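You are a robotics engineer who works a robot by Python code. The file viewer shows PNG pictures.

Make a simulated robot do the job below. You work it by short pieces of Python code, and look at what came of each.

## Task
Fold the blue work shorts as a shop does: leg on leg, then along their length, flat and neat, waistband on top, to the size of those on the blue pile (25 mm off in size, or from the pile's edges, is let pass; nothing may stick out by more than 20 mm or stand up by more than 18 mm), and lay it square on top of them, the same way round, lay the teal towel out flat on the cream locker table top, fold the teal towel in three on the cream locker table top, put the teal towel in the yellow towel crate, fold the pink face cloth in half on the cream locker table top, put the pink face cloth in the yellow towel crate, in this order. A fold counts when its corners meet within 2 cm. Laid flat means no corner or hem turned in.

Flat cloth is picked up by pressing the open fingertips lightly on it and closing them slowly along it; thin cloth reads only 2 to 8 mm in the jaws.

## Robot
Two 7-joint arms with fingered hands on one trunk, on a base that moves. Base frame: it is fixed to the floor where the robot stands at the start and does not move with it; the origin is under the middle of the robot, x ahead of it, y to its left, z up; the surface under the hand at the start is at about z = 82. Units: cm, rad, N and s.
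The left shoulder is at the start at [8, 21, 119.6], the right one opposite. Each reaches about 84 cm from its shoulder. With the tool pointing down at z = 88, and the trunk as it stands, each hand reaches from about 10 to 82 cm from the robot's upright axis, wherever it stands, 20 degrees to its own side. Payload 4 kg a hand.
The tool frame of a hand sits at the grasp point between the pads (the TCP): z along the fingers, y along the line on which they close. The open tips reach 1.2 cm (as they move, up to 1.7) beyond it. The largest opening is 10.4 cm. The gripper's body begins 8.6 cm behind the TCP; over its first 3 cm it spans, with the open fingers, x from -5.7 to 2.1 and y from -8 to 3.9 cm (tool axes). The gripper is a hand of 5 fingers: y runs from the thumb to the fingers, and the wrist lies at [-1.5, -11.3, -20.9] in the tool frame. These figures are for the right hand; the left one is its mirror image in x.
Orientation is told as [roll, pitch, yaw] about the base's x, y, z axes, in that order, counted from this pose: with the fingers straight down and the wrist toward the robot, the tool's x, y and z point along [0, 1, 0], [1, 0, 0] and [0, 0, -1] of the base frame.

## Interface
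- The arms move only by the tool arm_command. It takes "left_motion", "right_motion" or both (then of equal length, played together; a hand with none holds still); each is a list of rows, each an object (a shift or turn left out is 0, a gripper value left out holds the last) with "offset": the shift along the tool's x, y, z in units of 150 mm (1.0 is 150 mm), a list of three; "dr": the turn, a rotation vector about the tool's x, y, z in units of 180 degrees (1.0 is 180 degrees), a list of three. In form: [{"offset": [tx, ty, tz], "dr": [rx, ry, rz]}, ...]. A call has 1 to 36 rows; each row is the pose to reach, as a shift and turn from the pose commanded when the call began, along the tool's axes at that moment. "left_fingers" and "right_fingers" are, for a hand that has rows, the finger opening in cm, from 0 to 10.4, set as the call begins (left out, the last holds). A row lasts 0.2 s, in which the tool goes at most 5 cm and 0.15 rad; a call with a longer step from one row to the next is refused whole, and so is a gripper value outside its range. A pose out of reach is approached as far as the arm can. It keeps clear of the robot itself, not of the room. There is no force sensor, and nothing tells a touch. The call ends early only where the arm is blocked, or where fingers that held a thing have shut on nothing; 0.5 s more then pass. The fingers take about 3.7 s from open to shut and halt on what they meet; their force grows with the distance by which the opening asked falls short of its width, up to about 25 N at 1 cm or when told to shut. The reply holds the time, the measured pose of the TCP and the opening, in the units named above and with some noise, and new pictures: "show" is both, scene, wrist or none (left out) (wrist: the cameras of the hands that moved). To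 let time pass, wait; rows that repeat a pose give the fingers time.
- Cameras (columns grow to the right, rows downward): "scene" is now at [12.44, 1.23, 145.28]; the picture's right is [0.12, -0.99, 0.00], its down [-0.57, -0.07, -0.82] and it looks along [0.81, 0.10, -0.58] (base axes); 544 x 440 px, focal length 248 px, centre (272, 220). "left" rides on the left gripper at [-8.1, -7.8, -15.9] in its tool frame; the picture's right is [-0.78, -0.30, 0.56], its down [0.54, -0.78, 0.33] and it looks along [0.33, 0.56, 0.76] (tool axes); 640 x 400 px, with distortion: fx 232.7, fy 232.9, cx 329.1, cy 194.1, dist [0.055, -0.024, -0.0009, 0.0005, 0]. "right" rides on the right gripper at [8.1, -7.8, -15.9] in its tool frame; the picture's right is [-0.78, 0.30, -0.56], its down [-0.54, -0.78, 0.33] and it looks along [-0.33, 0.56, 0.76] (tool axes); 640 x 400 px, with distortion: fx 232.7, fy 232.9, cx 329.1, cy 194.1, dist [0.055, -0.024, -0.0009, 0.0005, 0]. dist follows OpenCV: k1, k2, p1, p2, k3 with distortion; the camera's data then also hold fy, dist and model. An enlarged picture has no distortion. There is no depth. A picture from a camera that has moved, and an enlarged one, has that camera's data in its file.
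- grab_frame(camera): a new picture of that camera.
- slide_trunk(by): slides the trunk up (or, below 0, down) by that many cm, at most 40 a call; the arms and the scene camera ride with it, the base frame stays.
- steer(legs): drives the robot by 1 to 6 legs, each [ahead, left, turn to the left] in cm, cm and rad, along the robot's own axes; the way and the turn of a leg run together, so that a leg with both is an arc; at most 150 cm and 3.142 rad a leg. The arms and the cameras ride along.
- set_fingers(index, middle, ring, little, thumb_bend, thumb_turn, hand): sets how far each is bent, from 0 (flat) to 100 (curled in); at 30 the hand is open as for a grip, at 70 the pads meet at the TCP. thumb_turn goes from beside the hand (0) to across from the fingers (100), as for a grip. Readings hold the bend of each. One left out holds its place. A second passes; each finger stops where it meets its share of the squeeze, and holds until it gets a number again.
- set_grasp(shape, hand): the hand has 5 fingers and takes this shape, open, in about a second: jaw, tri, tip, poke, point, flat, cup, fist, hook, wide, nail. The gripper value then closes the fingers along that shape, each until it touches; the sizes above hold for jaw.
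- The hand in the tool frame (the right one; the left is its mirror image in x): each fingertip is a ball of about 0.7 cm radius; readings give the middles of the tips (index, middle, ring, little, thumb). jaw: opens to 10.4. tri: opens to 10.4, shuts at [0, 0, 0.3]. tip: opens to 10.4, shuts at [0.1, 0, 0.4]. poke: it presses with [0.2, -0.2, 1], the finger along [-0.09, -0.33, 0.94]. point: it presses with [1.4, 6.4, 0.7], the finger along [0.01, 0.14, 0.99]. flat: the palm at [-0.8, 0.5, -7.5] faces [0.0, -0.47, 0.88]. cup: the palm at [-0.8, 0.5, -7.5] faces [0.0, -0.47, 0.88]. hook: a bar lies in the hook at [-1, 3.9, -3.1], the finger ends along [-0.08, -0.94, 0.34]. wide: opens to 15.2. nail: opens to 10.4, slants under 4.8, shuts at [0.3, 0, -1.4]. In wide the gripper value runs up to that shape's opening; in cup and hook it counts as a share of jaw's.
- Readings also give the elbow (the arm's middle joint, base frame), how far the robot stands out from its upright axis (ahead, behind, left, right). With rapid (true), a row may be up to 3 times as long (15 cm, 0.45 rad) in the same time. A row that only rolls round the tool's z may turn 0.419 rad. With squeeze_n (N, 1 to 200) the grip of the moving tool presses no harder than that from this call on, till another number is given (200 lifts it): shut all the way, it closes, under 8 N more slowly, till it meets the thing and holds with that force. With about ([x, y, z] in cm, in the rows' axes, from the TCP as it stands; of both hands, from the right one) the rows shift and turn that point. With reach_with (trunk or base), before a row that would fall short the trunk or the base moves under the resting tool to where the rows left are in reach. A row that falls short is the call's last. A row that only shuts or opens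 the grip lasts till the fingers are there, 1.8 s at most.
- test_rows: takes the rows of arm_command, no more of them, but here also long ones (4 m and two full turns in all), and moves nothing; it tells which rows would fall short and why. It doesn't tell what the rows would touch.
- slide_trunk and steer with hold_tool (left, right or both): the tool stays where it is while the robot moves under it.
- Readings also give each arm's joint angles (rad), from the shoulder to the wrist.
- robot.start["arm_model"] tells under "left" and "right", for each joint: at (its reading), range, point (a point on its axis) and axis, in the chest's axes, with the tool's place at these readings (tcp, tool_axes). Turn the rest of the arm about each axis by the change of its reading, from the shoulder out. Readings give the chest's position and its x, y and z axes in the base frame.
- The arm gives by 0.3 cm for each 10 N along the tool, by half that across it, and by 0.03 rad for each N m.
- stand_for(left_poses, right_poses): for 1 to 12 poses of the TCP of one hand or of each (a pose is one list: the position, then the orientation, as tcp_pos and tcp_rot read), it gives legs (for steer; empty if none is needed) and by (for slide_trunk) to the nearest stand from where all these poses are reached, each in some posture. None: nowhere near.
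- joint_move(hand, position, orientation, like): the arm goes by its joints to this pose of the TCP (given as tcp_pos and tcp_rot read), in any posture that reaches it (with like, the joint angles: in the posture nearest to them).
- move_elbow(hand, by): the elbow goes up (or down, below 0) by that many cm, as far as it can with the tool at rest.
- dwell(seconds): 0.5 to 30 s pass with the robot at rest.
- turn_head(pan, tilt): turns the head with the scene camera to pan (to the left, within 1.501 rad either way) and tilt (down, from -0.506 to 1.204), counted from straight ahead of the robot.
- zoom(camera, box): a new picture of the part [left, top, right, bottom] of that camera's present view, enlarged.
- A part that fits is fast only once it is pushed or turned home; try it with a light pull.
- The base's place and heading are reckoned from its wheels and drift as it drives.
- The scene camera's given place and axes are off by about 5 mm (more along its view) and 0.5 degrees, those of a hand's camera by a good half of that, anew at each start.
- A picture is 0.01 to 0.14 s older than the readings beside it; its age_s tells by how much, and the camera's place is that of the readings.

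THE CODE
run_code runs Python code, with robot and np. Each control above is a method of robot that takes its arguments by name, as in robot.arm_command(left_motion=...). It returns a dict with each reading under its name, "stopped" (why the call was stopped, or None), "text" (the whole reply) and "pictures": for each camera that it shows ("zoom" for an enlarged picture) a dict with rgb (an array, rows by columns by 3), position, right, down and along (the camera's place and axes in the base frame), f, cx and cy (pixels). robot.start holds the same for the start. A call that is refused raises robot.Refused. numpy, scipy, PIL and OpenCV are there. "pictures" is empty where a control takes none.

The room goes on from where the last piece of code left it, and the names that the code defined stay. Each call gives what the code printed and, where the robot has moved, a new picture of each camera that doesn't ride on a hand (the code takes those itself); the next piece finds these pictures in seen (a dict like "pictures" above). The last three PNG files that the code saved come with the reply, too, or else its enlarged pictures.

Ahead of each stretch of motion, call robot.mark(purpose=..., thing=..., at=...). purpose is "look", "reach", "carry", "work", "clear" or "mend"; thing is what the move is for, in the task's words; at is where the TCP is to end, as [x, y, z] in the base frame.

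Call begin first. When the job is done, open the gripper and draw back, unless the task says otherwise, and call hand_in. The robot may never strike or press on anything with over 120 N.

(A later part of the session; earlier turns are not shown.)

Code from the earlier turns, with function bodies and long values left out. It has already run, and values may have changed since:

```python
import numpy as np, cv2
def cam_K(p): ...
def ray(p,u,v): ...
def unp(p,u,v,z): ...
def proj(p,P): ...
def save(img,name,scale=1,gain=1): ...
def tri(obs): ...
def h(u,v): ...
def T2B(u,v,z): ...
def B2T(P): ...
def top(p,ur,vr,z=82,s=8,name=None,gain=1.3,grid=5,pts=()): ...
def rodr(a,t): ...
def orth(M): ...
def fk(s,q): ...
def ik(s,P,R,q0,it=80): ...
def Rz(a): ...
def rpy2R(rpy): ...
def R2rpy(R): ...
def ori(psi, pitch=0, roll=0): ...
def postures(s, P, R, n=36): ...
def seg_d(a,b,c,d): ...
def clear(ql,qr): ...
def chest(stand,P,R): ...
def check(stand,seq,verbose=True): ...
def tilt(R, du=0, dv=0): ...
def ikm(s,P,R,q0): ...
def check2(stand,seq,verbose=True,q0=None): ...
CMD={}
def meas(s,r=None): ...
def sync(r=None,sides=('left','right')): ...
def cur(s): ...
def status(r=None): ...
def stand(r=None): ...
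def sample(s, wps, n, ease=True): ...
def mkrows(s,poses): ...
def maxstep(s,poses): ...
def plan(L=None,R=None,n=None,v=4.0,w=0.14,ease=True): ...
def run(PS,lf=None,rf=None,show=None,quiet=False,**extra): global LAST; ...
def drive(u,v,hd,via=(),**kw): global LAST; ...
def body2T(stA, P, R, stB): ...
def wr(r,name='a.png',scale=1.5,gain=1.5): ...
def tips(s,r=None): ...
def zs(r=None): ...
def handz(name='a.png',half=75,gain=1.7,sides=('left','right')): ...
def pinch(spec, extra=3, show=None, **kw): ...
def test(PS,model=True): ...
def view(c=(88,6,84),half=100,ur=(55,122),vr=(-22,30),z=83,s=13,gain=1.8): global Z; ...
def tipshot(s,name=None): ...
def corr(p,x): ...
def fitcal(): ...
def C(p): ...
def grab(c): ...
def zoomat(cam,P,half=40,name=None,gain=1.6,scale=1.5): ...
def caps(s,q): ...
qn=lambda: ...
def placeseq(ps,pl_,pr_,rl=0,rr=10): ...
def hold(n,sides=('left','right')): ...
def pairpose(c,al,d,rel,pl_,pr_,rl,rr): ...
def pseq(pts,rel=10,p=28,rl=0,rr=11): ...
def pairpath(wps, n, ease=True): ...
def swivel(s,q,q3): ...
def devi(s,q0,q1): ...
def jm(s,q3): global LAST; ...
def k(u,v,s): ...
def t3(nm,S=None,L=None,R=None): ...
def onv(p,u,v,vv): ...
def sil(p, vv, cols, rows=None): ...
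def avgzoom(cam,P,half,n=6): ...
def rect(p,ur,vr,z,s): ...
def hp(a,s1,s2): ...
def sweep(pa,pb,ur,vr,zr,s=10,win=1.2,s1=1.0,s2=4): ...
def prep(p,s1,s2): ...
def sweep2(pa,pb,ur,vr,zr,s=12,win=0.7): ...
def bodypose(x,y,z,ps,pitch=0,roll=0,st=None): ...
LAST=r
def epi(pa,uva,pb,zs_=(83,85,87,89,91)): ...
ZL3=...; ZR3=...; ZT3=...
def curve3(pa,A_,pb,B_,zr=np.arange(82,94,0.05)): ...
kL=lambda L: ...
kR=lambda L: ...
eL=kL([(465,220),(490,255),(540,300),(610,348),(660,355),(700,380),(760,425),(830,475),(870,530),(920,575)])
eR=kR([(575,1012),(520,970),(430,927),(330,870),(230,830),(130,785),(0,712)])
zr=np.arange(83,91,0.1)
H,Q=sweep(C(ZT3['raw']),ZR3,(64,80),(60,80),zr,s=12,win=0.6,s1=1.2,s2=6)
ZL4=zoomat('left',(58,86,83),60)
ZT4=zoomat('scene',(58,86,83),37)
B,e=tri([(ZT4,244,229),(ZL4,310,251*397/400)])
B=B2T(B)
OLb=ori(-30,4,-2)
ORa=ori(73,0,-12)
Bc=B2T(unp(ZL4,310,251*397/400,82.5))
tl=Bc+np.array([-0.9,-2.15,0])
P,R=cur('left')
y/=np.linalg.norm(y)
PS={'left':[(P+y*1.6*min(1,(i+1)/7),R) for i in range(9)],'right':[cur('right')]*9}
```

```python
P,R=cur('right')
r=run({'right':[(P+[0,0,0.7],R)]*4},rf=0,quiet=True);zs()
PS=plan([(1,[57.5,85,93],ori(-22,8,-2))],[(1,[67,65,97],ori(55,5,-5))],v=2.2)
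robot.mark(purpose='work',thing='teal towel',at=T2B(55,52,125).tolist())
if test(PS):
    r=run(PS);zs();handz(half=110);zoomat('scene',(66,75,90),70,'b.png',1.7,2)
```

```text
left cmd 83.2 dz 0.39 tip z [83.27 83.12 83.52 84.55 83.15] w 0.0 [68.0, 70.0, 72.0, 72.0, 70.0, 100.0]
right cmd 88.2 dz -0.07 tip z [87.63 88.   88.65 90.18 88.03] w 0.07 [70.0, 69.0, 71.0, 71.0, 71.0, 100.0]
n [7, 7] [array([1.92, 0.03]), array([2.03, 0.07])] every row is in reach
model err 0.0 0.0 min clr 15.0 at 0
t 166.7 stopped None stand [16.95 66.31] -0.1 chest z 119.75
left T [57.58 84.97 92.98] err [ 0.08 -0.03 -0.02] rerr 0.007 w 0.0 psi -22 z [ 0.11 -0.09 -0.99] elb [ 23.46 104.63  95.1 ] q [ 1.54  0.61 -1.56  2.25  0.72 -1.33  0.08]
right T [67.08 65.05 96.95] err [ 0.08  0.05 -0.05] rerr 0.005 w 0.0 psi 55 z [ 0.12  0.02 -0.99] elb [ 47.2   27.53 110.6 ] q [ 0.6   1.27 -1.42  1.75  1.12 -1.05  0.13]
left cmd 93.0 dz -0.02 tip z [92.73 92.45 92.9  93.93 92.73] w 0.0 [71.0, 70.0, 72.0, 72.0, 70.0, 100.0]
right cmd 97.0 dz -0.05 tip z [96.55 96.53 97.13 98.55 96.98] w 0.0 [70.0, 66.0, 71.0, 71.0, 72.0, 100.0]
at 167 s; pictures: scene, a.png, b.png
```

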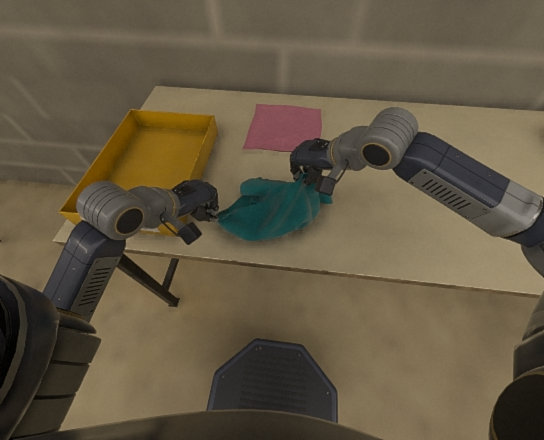

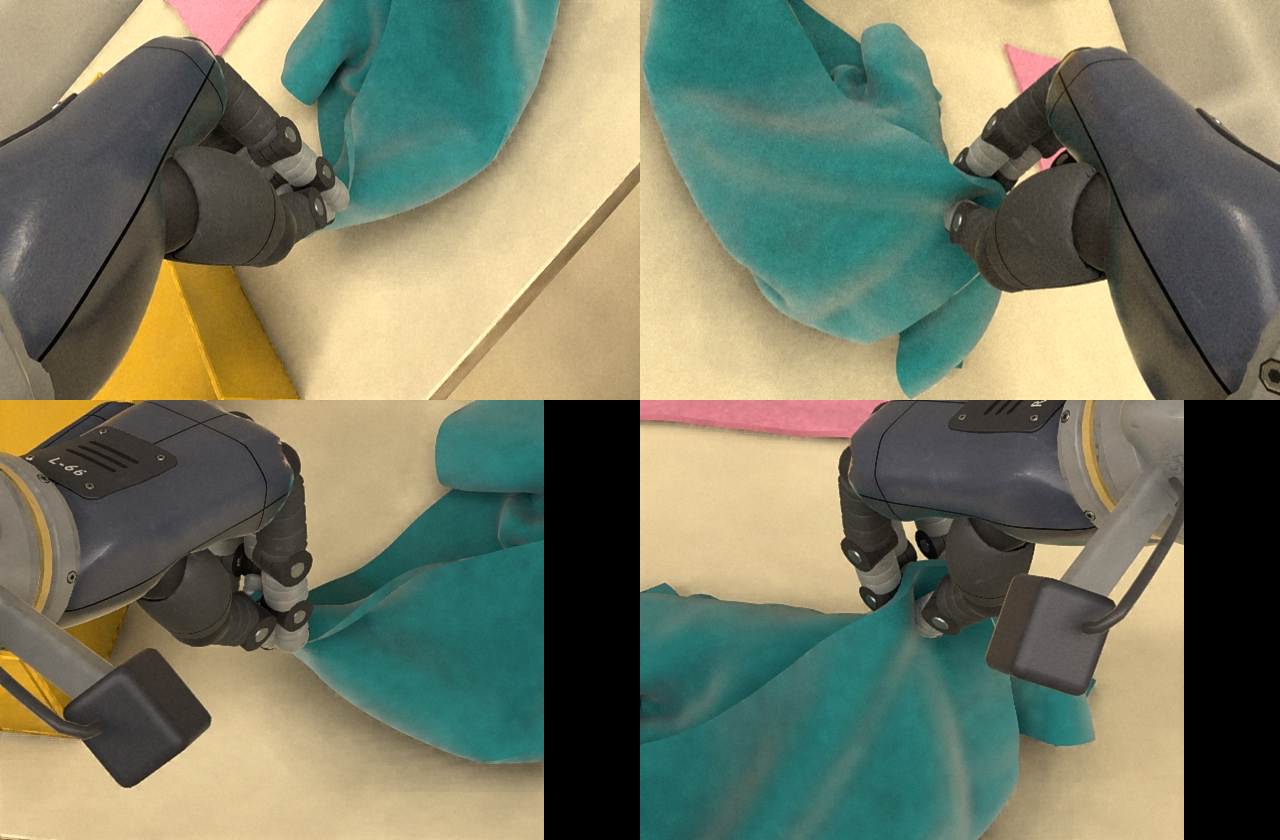

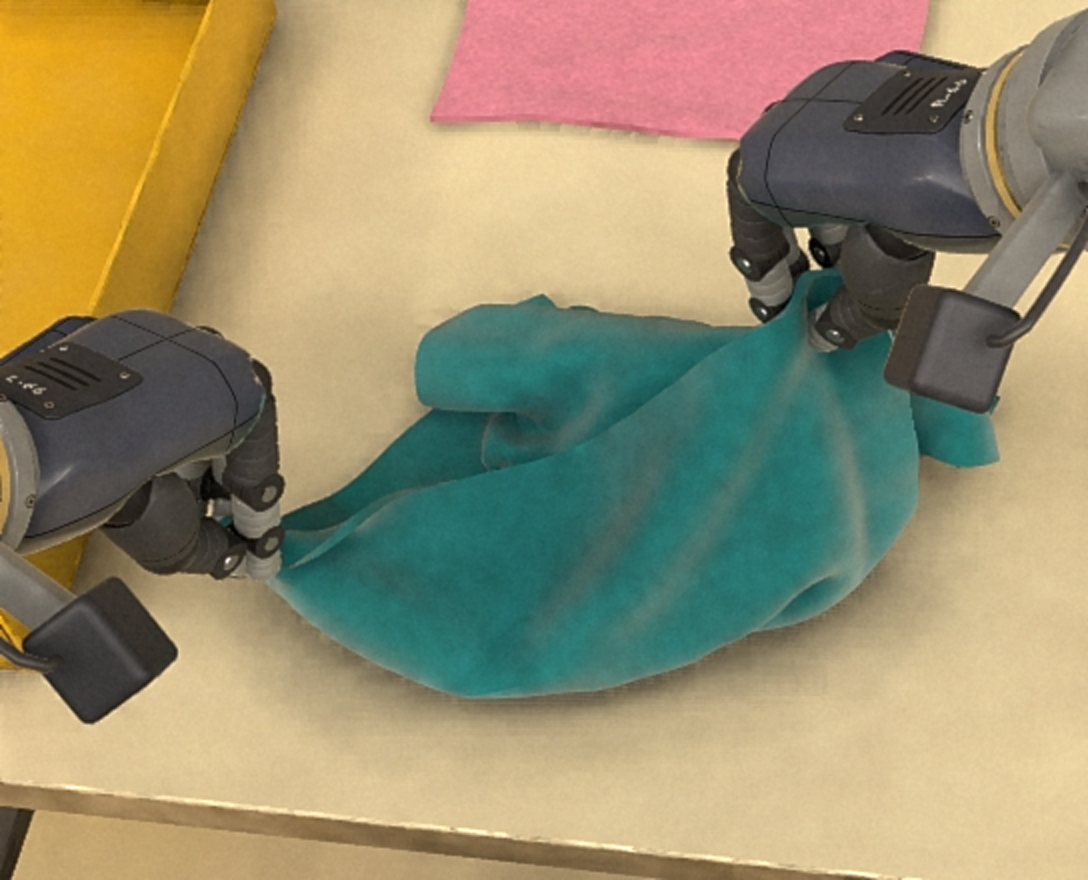

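```python
def two(c,d,pitch,roll=5,al=90,rel=0):
    return pairpose(c,al,d,rel,pitch,pitch,-roll,roll)
eL,eR=two([62,70,121],23.5,22)
mL,mR=pairpose([62,73,106],103,23,0,14,12,-4,0)
PS=plan([(0.45,mL[0],ori(-10,14,-4)),(1,*eL)],[(0.45,mR[0],ori(28,12,0)),(1,*eR)],v=3)
print([round(np.linalg.norm(a[0]-b[0]),1) for a,b in zip(PS['left'],PS['right'])])
if test(PS):
    r=run(PS);zs();handz(half=150);zoomat('scene',(62,70,105),170,'b.png',1.6,2)
```

```text
[np.float64(22.5), np.float64(22.5), np.float64(22.6), np.float64(22.7), np.float64(22.8), np.float64(23.0), np.float64(23.2), np.float64(23.3), np.float64(23.4), np.float64(23.5), np.float64(23.5), np.float64(23.5), np.float64(23.5)]
n [13, 13] [array([3.  , 0.05]), array([2.76, 0.11])] every row is in reach
model err 0.0 0.0 min clr 4.5 at 12
t 171.1 stopped None stand [16.95 66.31] -0.1 chest z 119.71
left T [ 62.11  81.79 120.97] err [ 0.11  0.04 -0.03] rerr 0.003 w 0.0 psi 0 z [ 0.38 -0.09 -0.92] elb [ 43.16 111.33 121.2 ] q [ 0.87  1.67 -0.8   2.16  1.11 -1.72  1.11]
right T [ 62.06  58.29 120.93] err [ 0.06  0.04 -0.07] rerr 0.002 w 0.0 psi 0 z [ 0.37  0.09 -0.92] elb [ 47.75  26.88 125.8 ] q [ 0.62  1.81 -0.94  2.1   1.06 -1.77  1.34]
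left cmd 121.0 dz -0.03 tip z [120.76 120.53 120.75 121.69 120.69] w 0.0 [71.0, 70.0, 72.0, 72.0, 70.0, 100.0]
right cmd 121.0 dz -0.07 tip z [120.8  120.72 120.8  121.86 120.86] w 0.0 [70.0, 64.0, 71.0, 71.0, 72.0, 100.0]
at 173 s; pictures: scene, a.png, b.png
```

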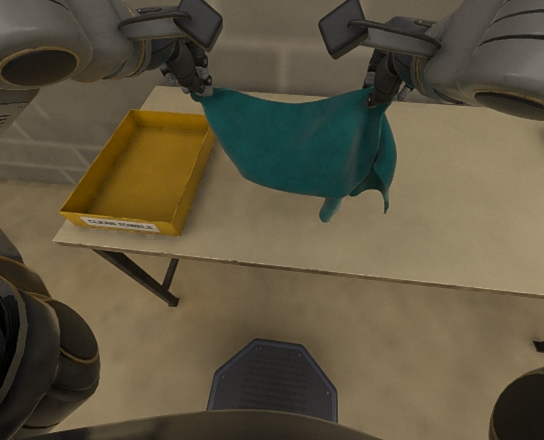

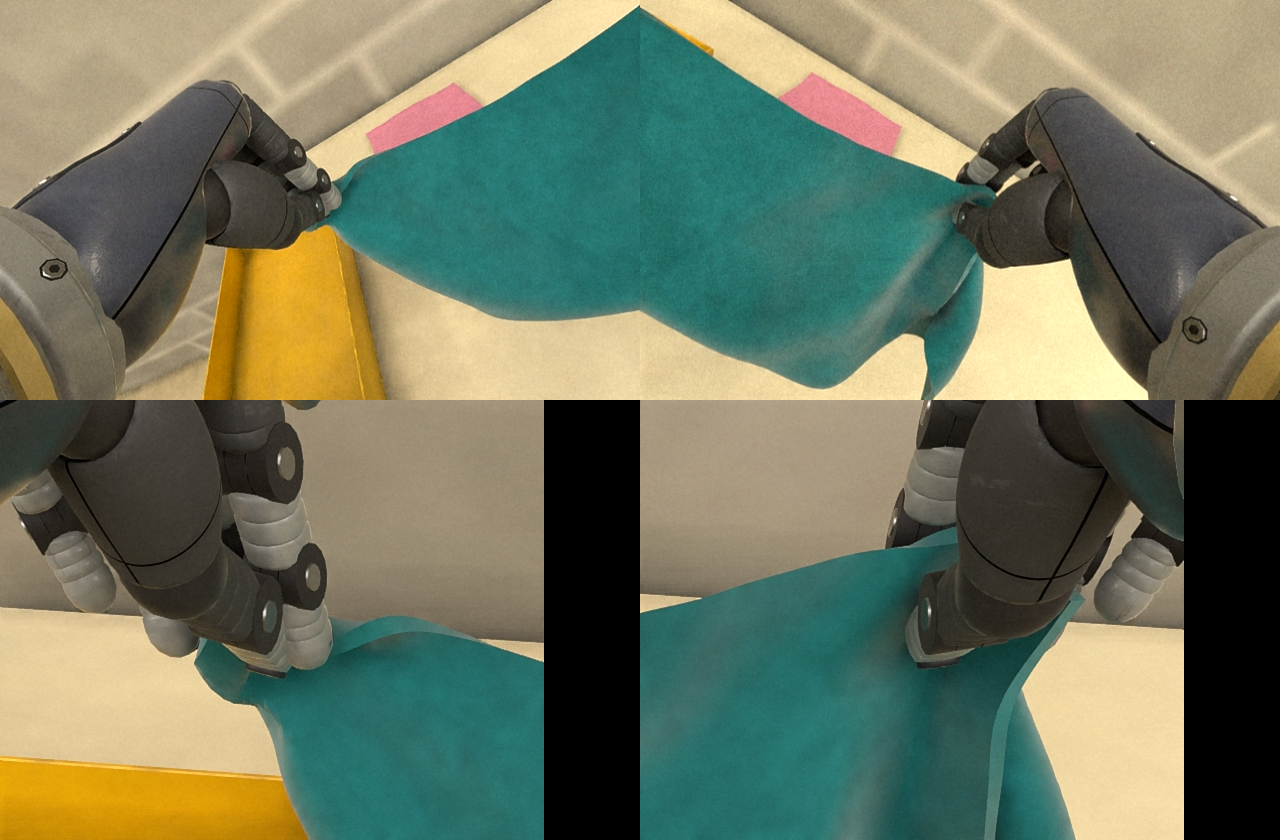

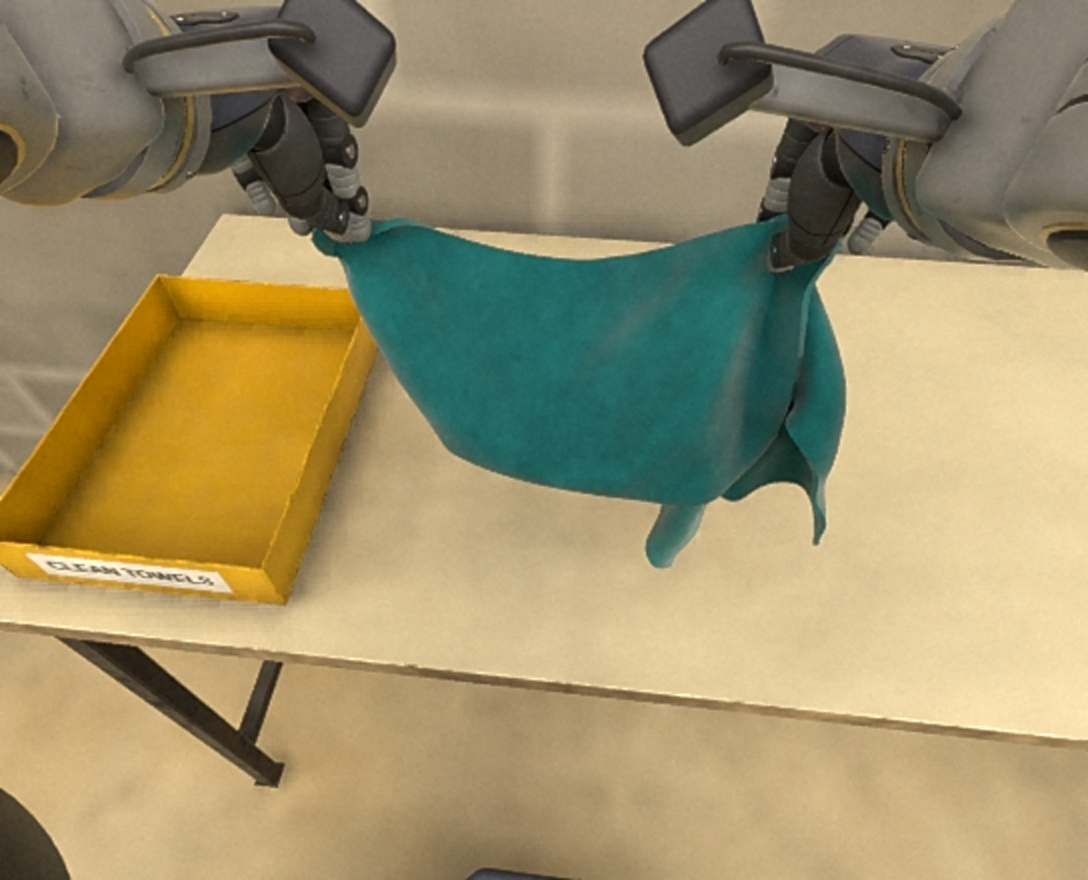

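```python
zoomat('left',B2T(meas('right')[0]),55,'a.png',1.6,2);zoomat('right',B2T(meas('right')[0]),45,'b.png',1.6,2)
save(np.vstack([grab('left')['rgb'],grab('right')['rgb']]),'c.png',1.5,1.5)
print(LAST['right_fingertips'],LAST['left_fingertips'])
```

```text
[[0.23, 0.74, 0.46], [-1.21, 1.28, 0.64], [-2.79, 0.25, -0.01], [-4.19, 0.41, -1.22], [-0.49, -0.19, -0.05]] [[-0.69, -0.05, 0.27], [1.35, 0.48, 0.55], [2.74, -0.09, -0.04], [4.35, 0.11, -1.12], [0.29, -0.25, 0.18]]
at 173 s; pictures: a.png, b.png, c.png
```

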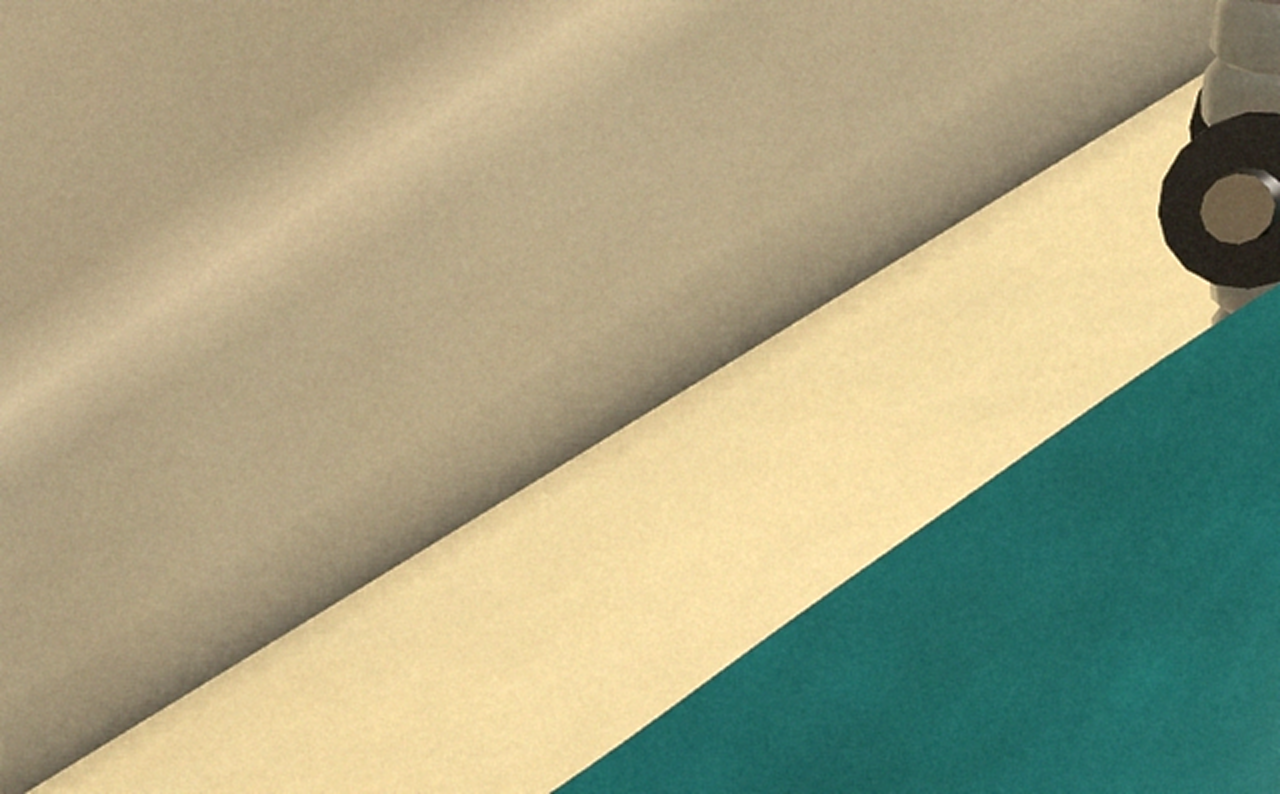

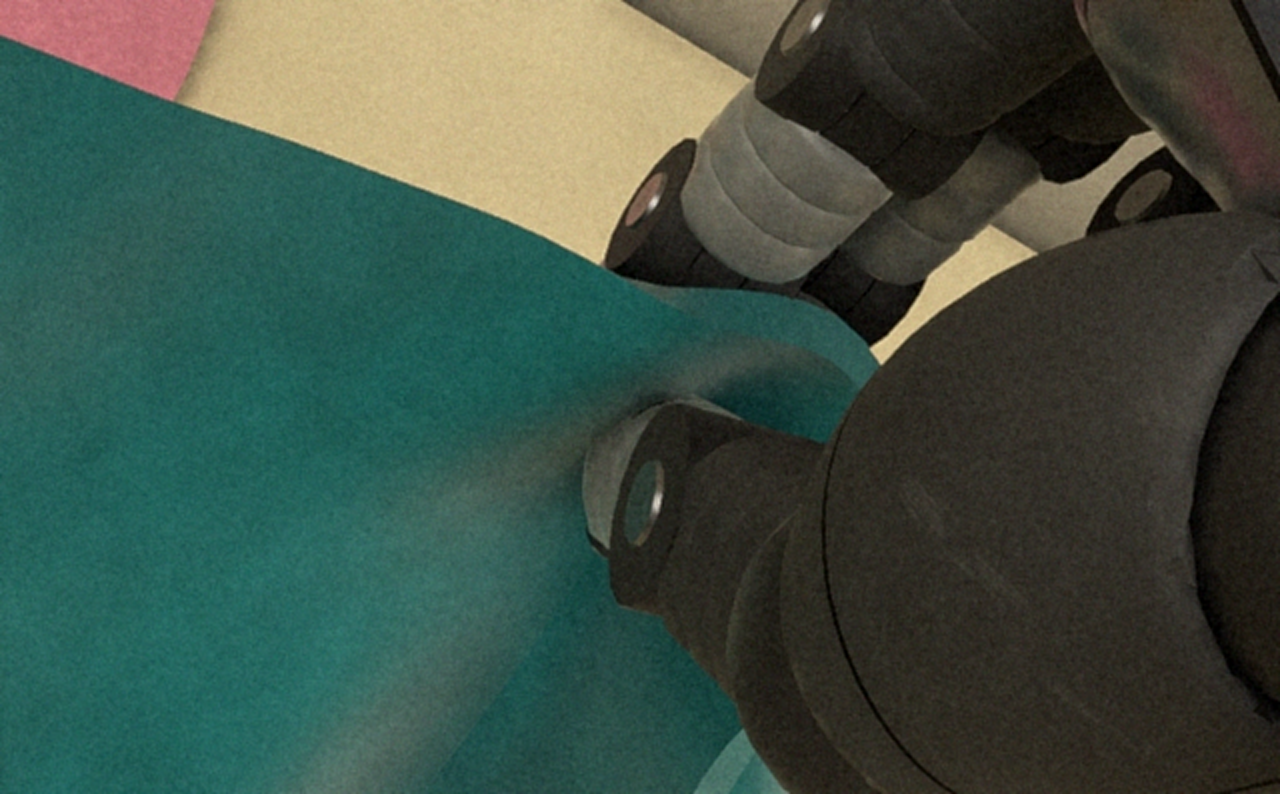

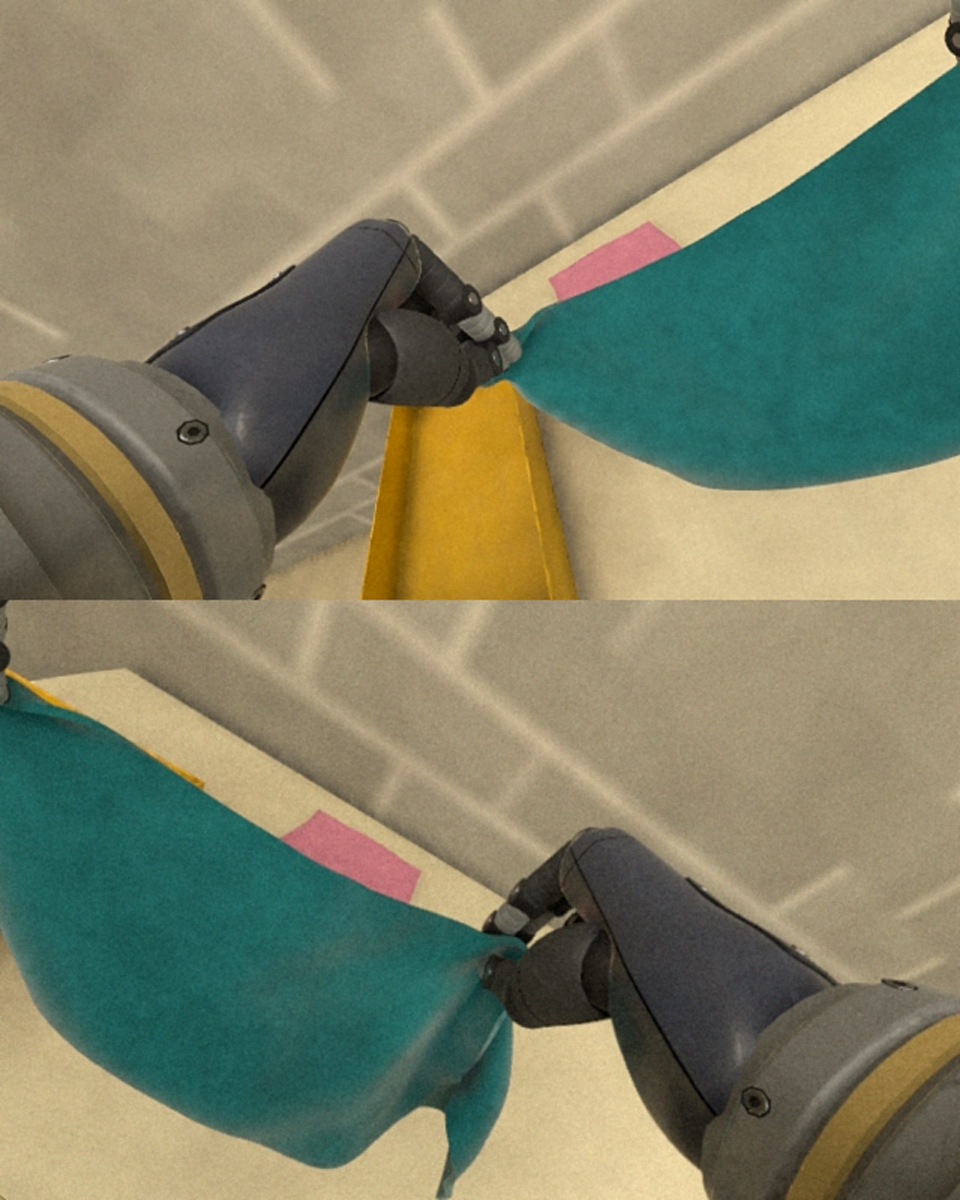

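```python
robot.mark(purpose='mend',thing='teal towel',at=CMD['right'][0].tolist())
r=robot.set_fingers(middle=52,ring=60,hand='right');LAST=r;print(r['stopped'],r['right_bend'],r['right_fingertips'])
zoomat('scene',(62,70,105),170,'b.png',1.6,2);handz(half=150)
```

```text
None [69.0, 53.0, 61.0, 71.0, 72.0, 100.0] [[0.23, 0.74, 0.46], [-1.1, 2.94, 0.34], [-2.8, 2.02, 0.01], [-4.19, 0.41, -1.22], [-0.6, -0.16, 0.07]]
at 176 s; pictures: scene, b.png, a.png
```

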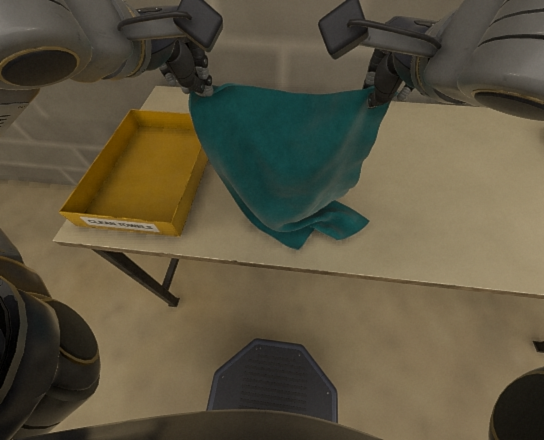

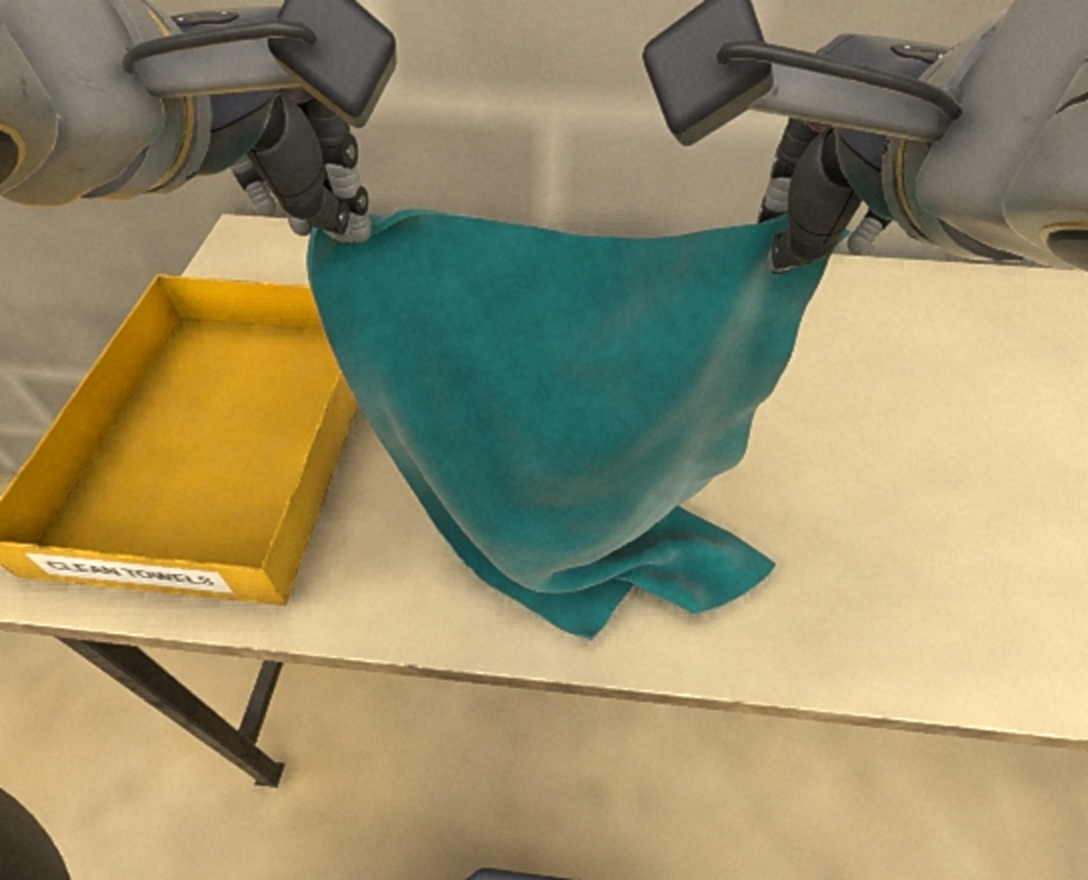

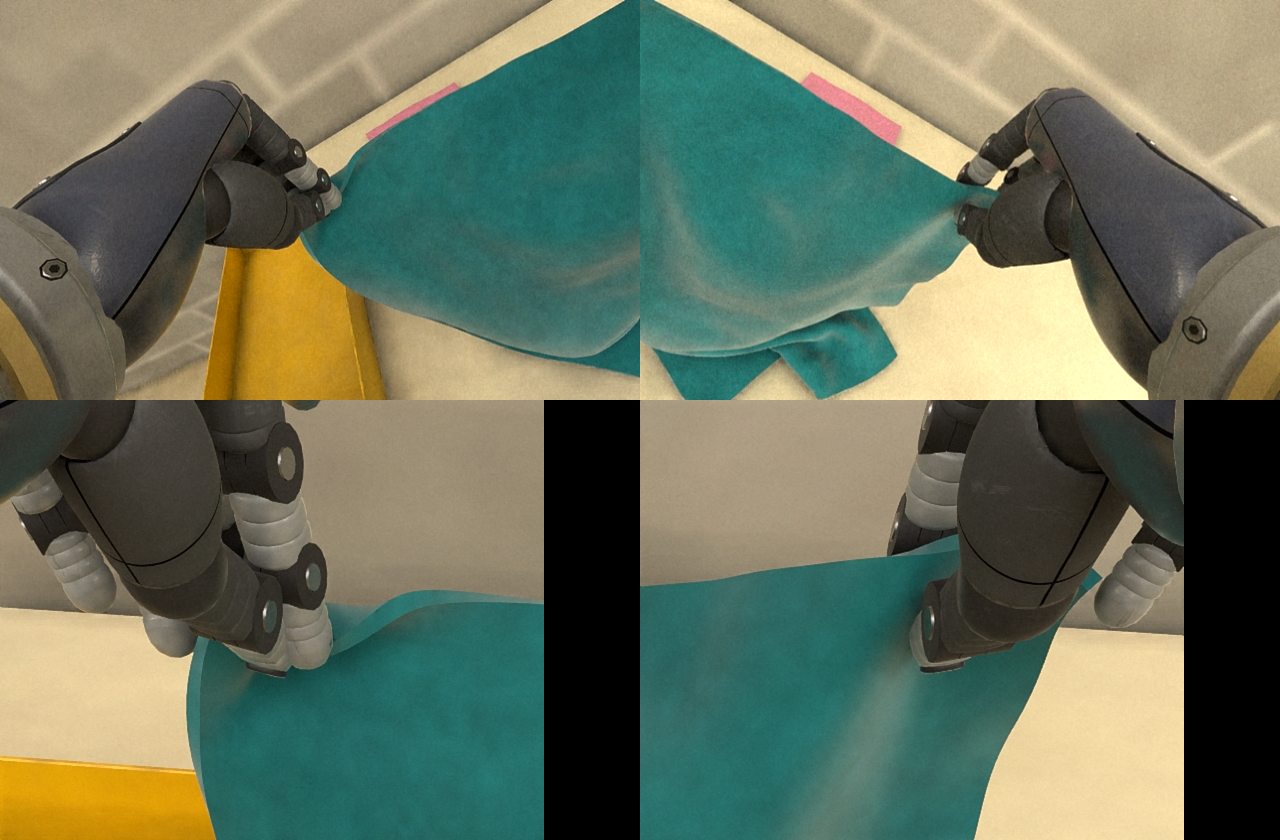

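```python
r=robot.set_fingers(middle=76,ring=71,hand='right');LAST=r;print(r['right_bend'],r['right_fingertips'])
robot.mark(purpose='work',thing='teal towel',at=T2B(42,22,121).tolist())
r=drive(-3,30,0)
zoomat('scene',(42,34,98),170,'b.png',1.6,2);handz(half=150)
```

```text
[70.0, 66.0, 71.0, 71.0, 72.0, 100.0] [[0.23, 0.74, 0.46], [-1.09, 1.46, 0.15], [-2.63, 0.63, -0.15], [-4.19, 0.41, -1.22], [-0.59, -0.21, 0.01]]
legs [[-19.93 -36.32   0.  ]]
t 181.5 stopped None stand [-3.28 30.02] -0.1 chest z 119.59
left T [ 41.62  45.39 120.96] err [0. 0. 0.] rerr 0.0 w 0.0 psi 0 z [ 0.38 -0.09 -0.92] elb [ 22.67  74.95 121.1 ] q [ 0.87  1.67 -0.8   2.16  1.11 -1.72  1.11]
right T [ 41.7   21.85 121.02] err [0. 0. 0.] rerr 0.0 w 0.0 psi 0 z [ 0.37  0.09 -0.92] elb [ 29.2   -8.07 123.2 ] q [ 0.56  1.73 -0.89  2.09  0.99 -1.86  1.28]
at 184 s; pictures: scene, b.png, a.png
```

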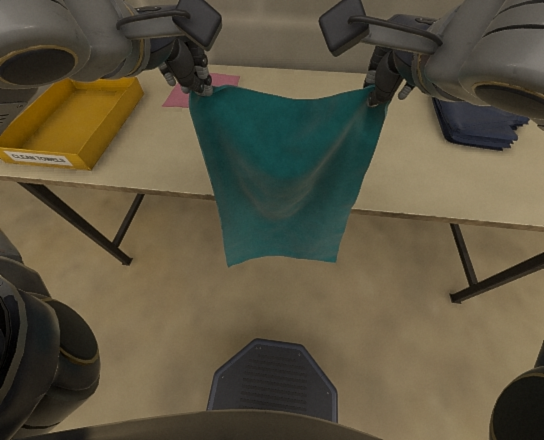

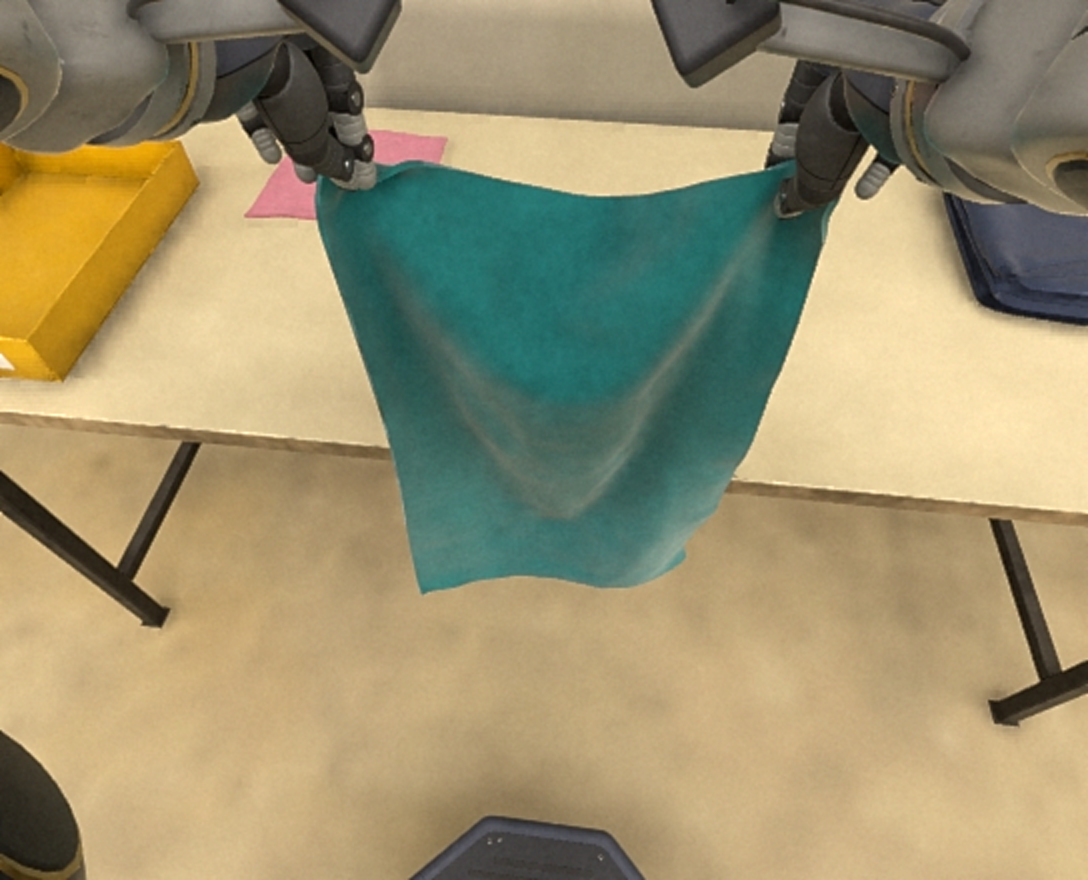

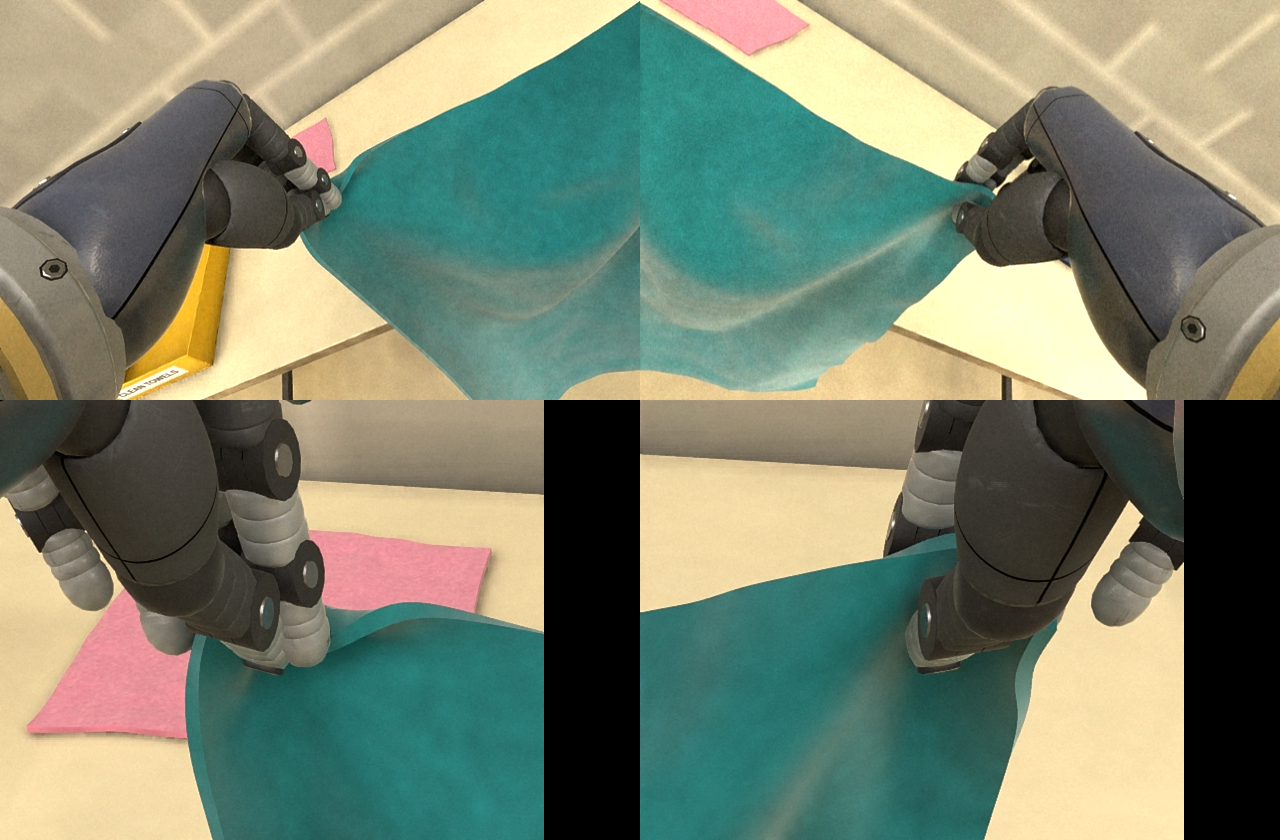

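```python
import inspect
status(); print(stand())
p=grab('scene'); save(p['rgb'],'a.png',2,1.0)
```

```text
t 181.5 stopped None stand [-3.28 30.02] -0.1 chest z 119.59
left T [ 41.62  45.39 120.96] err [0. 0. 0.] rerr 0.0 w 0.0 psi 0 z [ 0.38 -0.09 -0.92] elb [ 22.67  74.95 121.1 ] q [ 0.87  1.67 -0.8   2.16  1.11 -1.72  1.11]
right T [ 41.7   21.85 121.02] err [0. 0. 0.] rerr 0.0 w 0.0 psi 0 z [ 0.37  0.09 -0.92] elb [ 29.2   -8.07 123.2 ] q [ 0.56  1.73 -0.89  2.09  0.99 -1.86  1.28]
(np.float64(-3.2800060988071613), np.float64(30.019099919747557), np.float64(-0.052452372987236116), 119.59)
at 187 s; pictures: a.png
```

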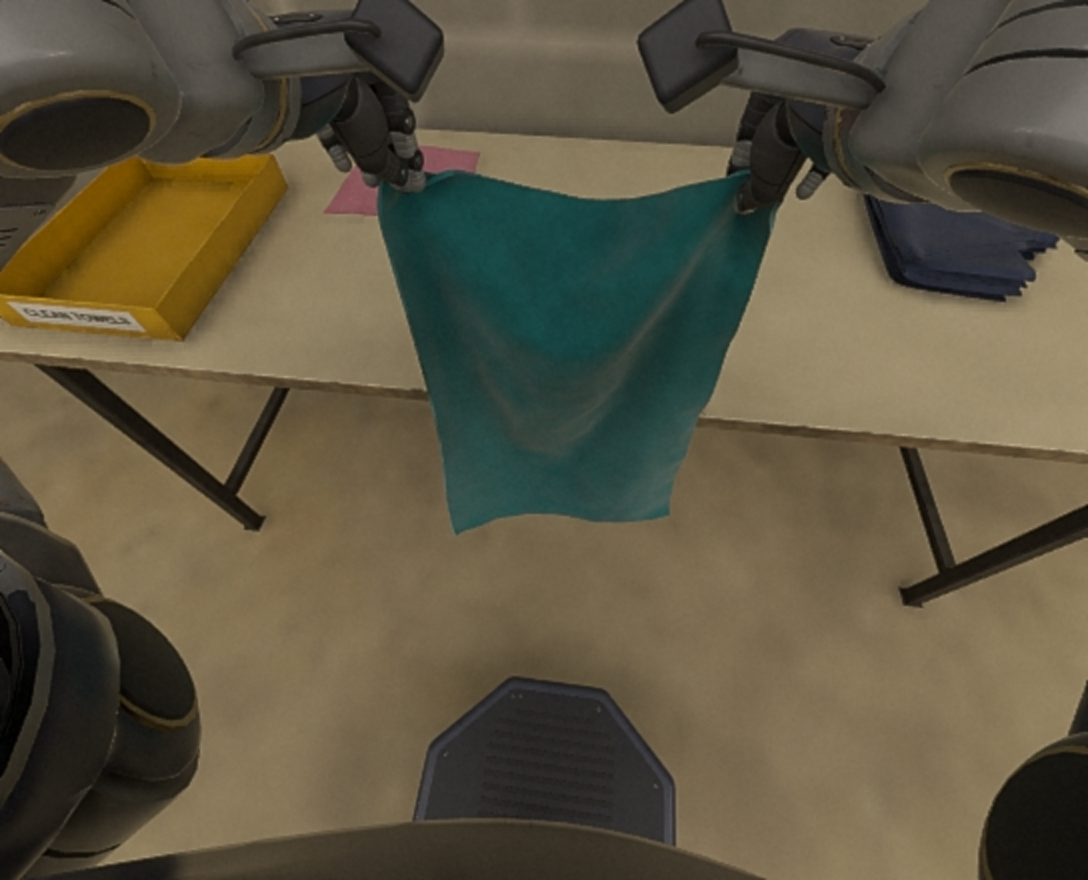

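```python
def ray(p,x,y):
    o=B2T(np.array(p['position'])); q=B2T(unp(p,x,y,0)); d=(q-o)/np.linalg.norm(q-o); return o,d
for (x,y) in [(455,533),(669,516),(560,514)]:
    o,d=ray(p,*h(x,y))
    for u in (39,41.6,44): print(u,np.round(o+d*(u-o[0])/d[0],1))
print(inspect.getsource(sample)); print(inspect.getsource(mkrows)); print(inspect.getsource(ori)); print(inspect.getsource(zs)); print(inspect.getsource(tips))
print(tips('left')); print(tips('right'))
```

```text
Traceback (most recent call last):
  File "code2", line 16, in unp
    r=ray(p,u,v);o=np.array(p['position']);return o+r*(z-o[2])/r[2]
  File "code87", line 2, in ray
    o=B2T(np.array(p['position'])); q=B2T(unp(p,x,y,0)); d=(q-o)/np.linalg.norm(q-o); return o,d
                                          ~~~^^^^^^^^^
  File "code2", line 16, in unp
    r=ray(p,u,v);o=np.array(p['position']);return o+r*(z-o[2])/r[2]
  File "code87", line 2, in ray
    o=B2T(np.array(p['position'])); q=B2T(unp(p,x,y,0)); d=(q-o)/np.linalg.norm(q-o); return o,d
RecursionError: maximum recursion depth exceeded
at 187 s; pictures: none, as the robot has not moved
```

```python
def ray(p,u,v):
    d=p.get('dist')
    if d is not None:
        x,y=cv2.undistortPoints(np.array([[[u,v]]],float),cam_K(p),np.array(d,float))[0,0]
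    else:
        x,y=(u-p['cx'])/p['f'],(v-p['cy'])/p.get('fy',p['f'])
    return x*np.array(p['right'])+y*np.array(p['down'])+np.array(p['along'])
def rayT(p,x,y):
    o=B2T(np.array(p['position'])); q=B2T(unp(p,x,y,0)); d=(q-o)/np.linalg.norm(q-o); return o,d
for (x,y) in [(455,533),(669,516),(560,514)]:
    o,d=rayT(p,*h(x,y))
    for u in (39,41.6,44): print(u,np.round(o+d*(u-o[0])/d[0],1))
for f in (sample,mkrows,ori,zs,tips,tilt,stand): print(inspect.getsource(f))
print(tips('left')); print(tips('right'))
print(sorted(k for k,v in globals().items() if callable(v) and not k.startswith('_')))
```

```text
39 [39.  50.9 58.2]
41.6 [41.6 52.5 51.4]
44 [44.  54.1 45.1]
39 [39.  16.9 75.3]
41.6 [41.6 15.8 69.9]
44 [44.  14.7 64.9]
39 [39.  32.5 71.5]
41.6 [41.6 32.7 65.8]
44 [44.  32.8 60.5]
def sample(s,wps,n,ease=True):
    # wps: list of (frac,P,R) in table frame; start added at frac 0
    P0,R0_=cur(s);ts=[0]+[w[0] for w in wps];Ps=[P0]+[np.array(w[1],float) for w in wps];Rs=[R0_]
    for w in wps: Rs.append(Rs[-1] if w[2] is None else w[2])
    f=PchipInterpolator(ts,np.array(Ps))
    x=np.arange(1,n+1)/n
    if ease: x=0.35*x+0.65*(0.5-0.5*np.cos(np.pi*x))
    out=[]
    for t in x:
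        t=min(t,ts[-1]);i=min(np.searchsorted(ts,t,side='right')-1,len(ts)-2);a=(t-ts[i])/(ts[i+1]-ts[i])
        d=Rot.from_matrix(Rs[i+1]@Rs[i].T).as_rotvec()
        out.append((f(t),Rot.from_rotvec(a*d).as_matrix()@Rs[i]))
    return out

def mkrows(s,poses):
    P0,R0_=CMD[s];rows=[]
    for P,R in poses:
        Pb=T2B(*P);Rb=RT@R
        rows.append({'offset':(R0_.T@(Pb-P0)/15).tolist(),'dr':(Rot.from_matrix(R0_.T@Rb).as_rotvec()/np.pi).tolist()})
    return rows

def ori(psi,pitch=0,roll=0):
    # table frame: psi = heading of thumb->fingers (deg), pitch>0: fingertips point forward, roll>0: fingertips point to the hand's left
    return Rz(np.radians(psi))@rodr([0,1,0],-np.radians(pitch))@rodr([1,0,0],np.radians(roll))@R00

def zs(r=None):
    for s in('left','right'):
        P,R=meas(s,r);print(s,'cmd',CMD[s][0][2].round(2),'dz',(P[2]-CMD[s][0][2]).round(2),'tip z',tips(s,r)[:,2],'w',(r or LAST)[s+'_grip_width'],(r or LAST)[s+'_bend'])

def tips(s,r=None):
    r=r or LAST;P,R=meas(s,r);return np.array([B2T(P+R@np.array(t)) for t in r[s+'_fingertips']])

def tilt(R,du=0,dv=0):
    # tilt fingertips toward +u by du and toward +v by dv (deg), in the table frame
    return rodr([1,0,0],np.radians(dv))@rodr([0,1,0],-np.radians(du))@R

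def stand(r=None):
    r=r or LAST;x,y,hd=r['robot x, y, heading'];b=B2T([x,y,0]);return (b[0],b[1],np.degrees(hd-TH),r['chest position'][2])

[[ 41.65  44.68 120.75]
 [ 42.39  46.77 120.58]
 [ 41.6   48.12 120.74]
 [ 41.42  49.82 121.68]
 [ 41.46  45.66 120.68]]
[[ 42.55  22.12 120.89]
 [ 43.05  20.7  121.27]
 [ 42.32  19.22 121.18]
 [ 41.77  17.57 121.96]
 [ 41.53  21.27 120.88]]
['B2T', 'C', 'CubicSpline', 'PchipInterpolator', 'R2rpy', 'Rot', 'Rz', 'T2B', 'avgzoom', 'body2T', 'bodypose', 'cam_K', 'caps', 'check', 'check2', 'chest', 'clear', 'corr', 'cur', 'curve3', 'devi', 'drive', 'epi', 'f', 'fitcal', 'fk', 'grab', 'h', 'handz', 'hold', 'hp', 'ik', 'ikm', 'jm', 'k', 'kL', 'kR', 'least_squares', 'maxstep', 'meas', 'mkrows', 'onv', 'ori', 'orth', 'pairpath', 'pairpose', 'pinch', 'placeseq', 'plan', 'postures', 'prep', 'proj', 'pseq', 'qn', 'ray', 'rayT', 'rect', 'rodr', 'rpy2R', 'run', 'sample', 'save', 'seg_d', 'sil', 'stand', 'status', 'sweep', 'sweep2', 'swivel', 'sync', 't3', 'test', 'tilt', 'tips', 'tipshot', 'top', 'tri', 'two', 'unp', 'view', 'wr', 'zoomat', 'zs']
at 187 s; pictures: none, as the robot has not moved
```

```python
robot.mark(purpose='carry',thing='teal towel',at=T2B(106,33.6,85).tolist())
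def pp(u,v,z,d,pitch,roll=5,al=90): return [u,v,z,al,d,0,pitch,pitch,-roll,roll]
PS=pairpath([(0,pp(41.65,33.62,121,23.55,22)),(0.45,pp(48.5,33.6,101,23.55,20)),(0.75,pp(56.5,33.6,90.5,23.6,15)),(1,pp(66,33.6,87,23.7,10))],16)
if test(PS):
    run(PS)
    p=grab('scene'); save(p['rgb'],'a.png',2,1.2)
```

```text
n [16, 16] [array([4.01, 0.03]), array([4.01, 0.03])] every row is in reach
model err 0.0 0.0 min clr 4.5 at 0
t 191.0 stopped None stand [-3.29 30.02] -0.1 chest z 119.57
left T [66.08 45.46 86.99] err [ 0.08  0.01 -0.01] rerr 0.003 w 0.0 psi 0 z [ 0.17 -0.09 -0.98] elb [ 27.17  67.1  108.1 ] q [ 0.55  1.18 -1.51  1.13  0.66 -0.77  0.87]
right T [66.1  21.89 87.01] err [0.1  0.14 0.01] rerr 0.003 w 0.0 psi 0 z [ 0.17  0.09 -0.98] elb [ 30.84  -3.14 111.3 ] q [ 0.36  1.28 -1.65  1.09  0.65 -0.79  1.13]
at 191 s; pictures: scene, a.png
```

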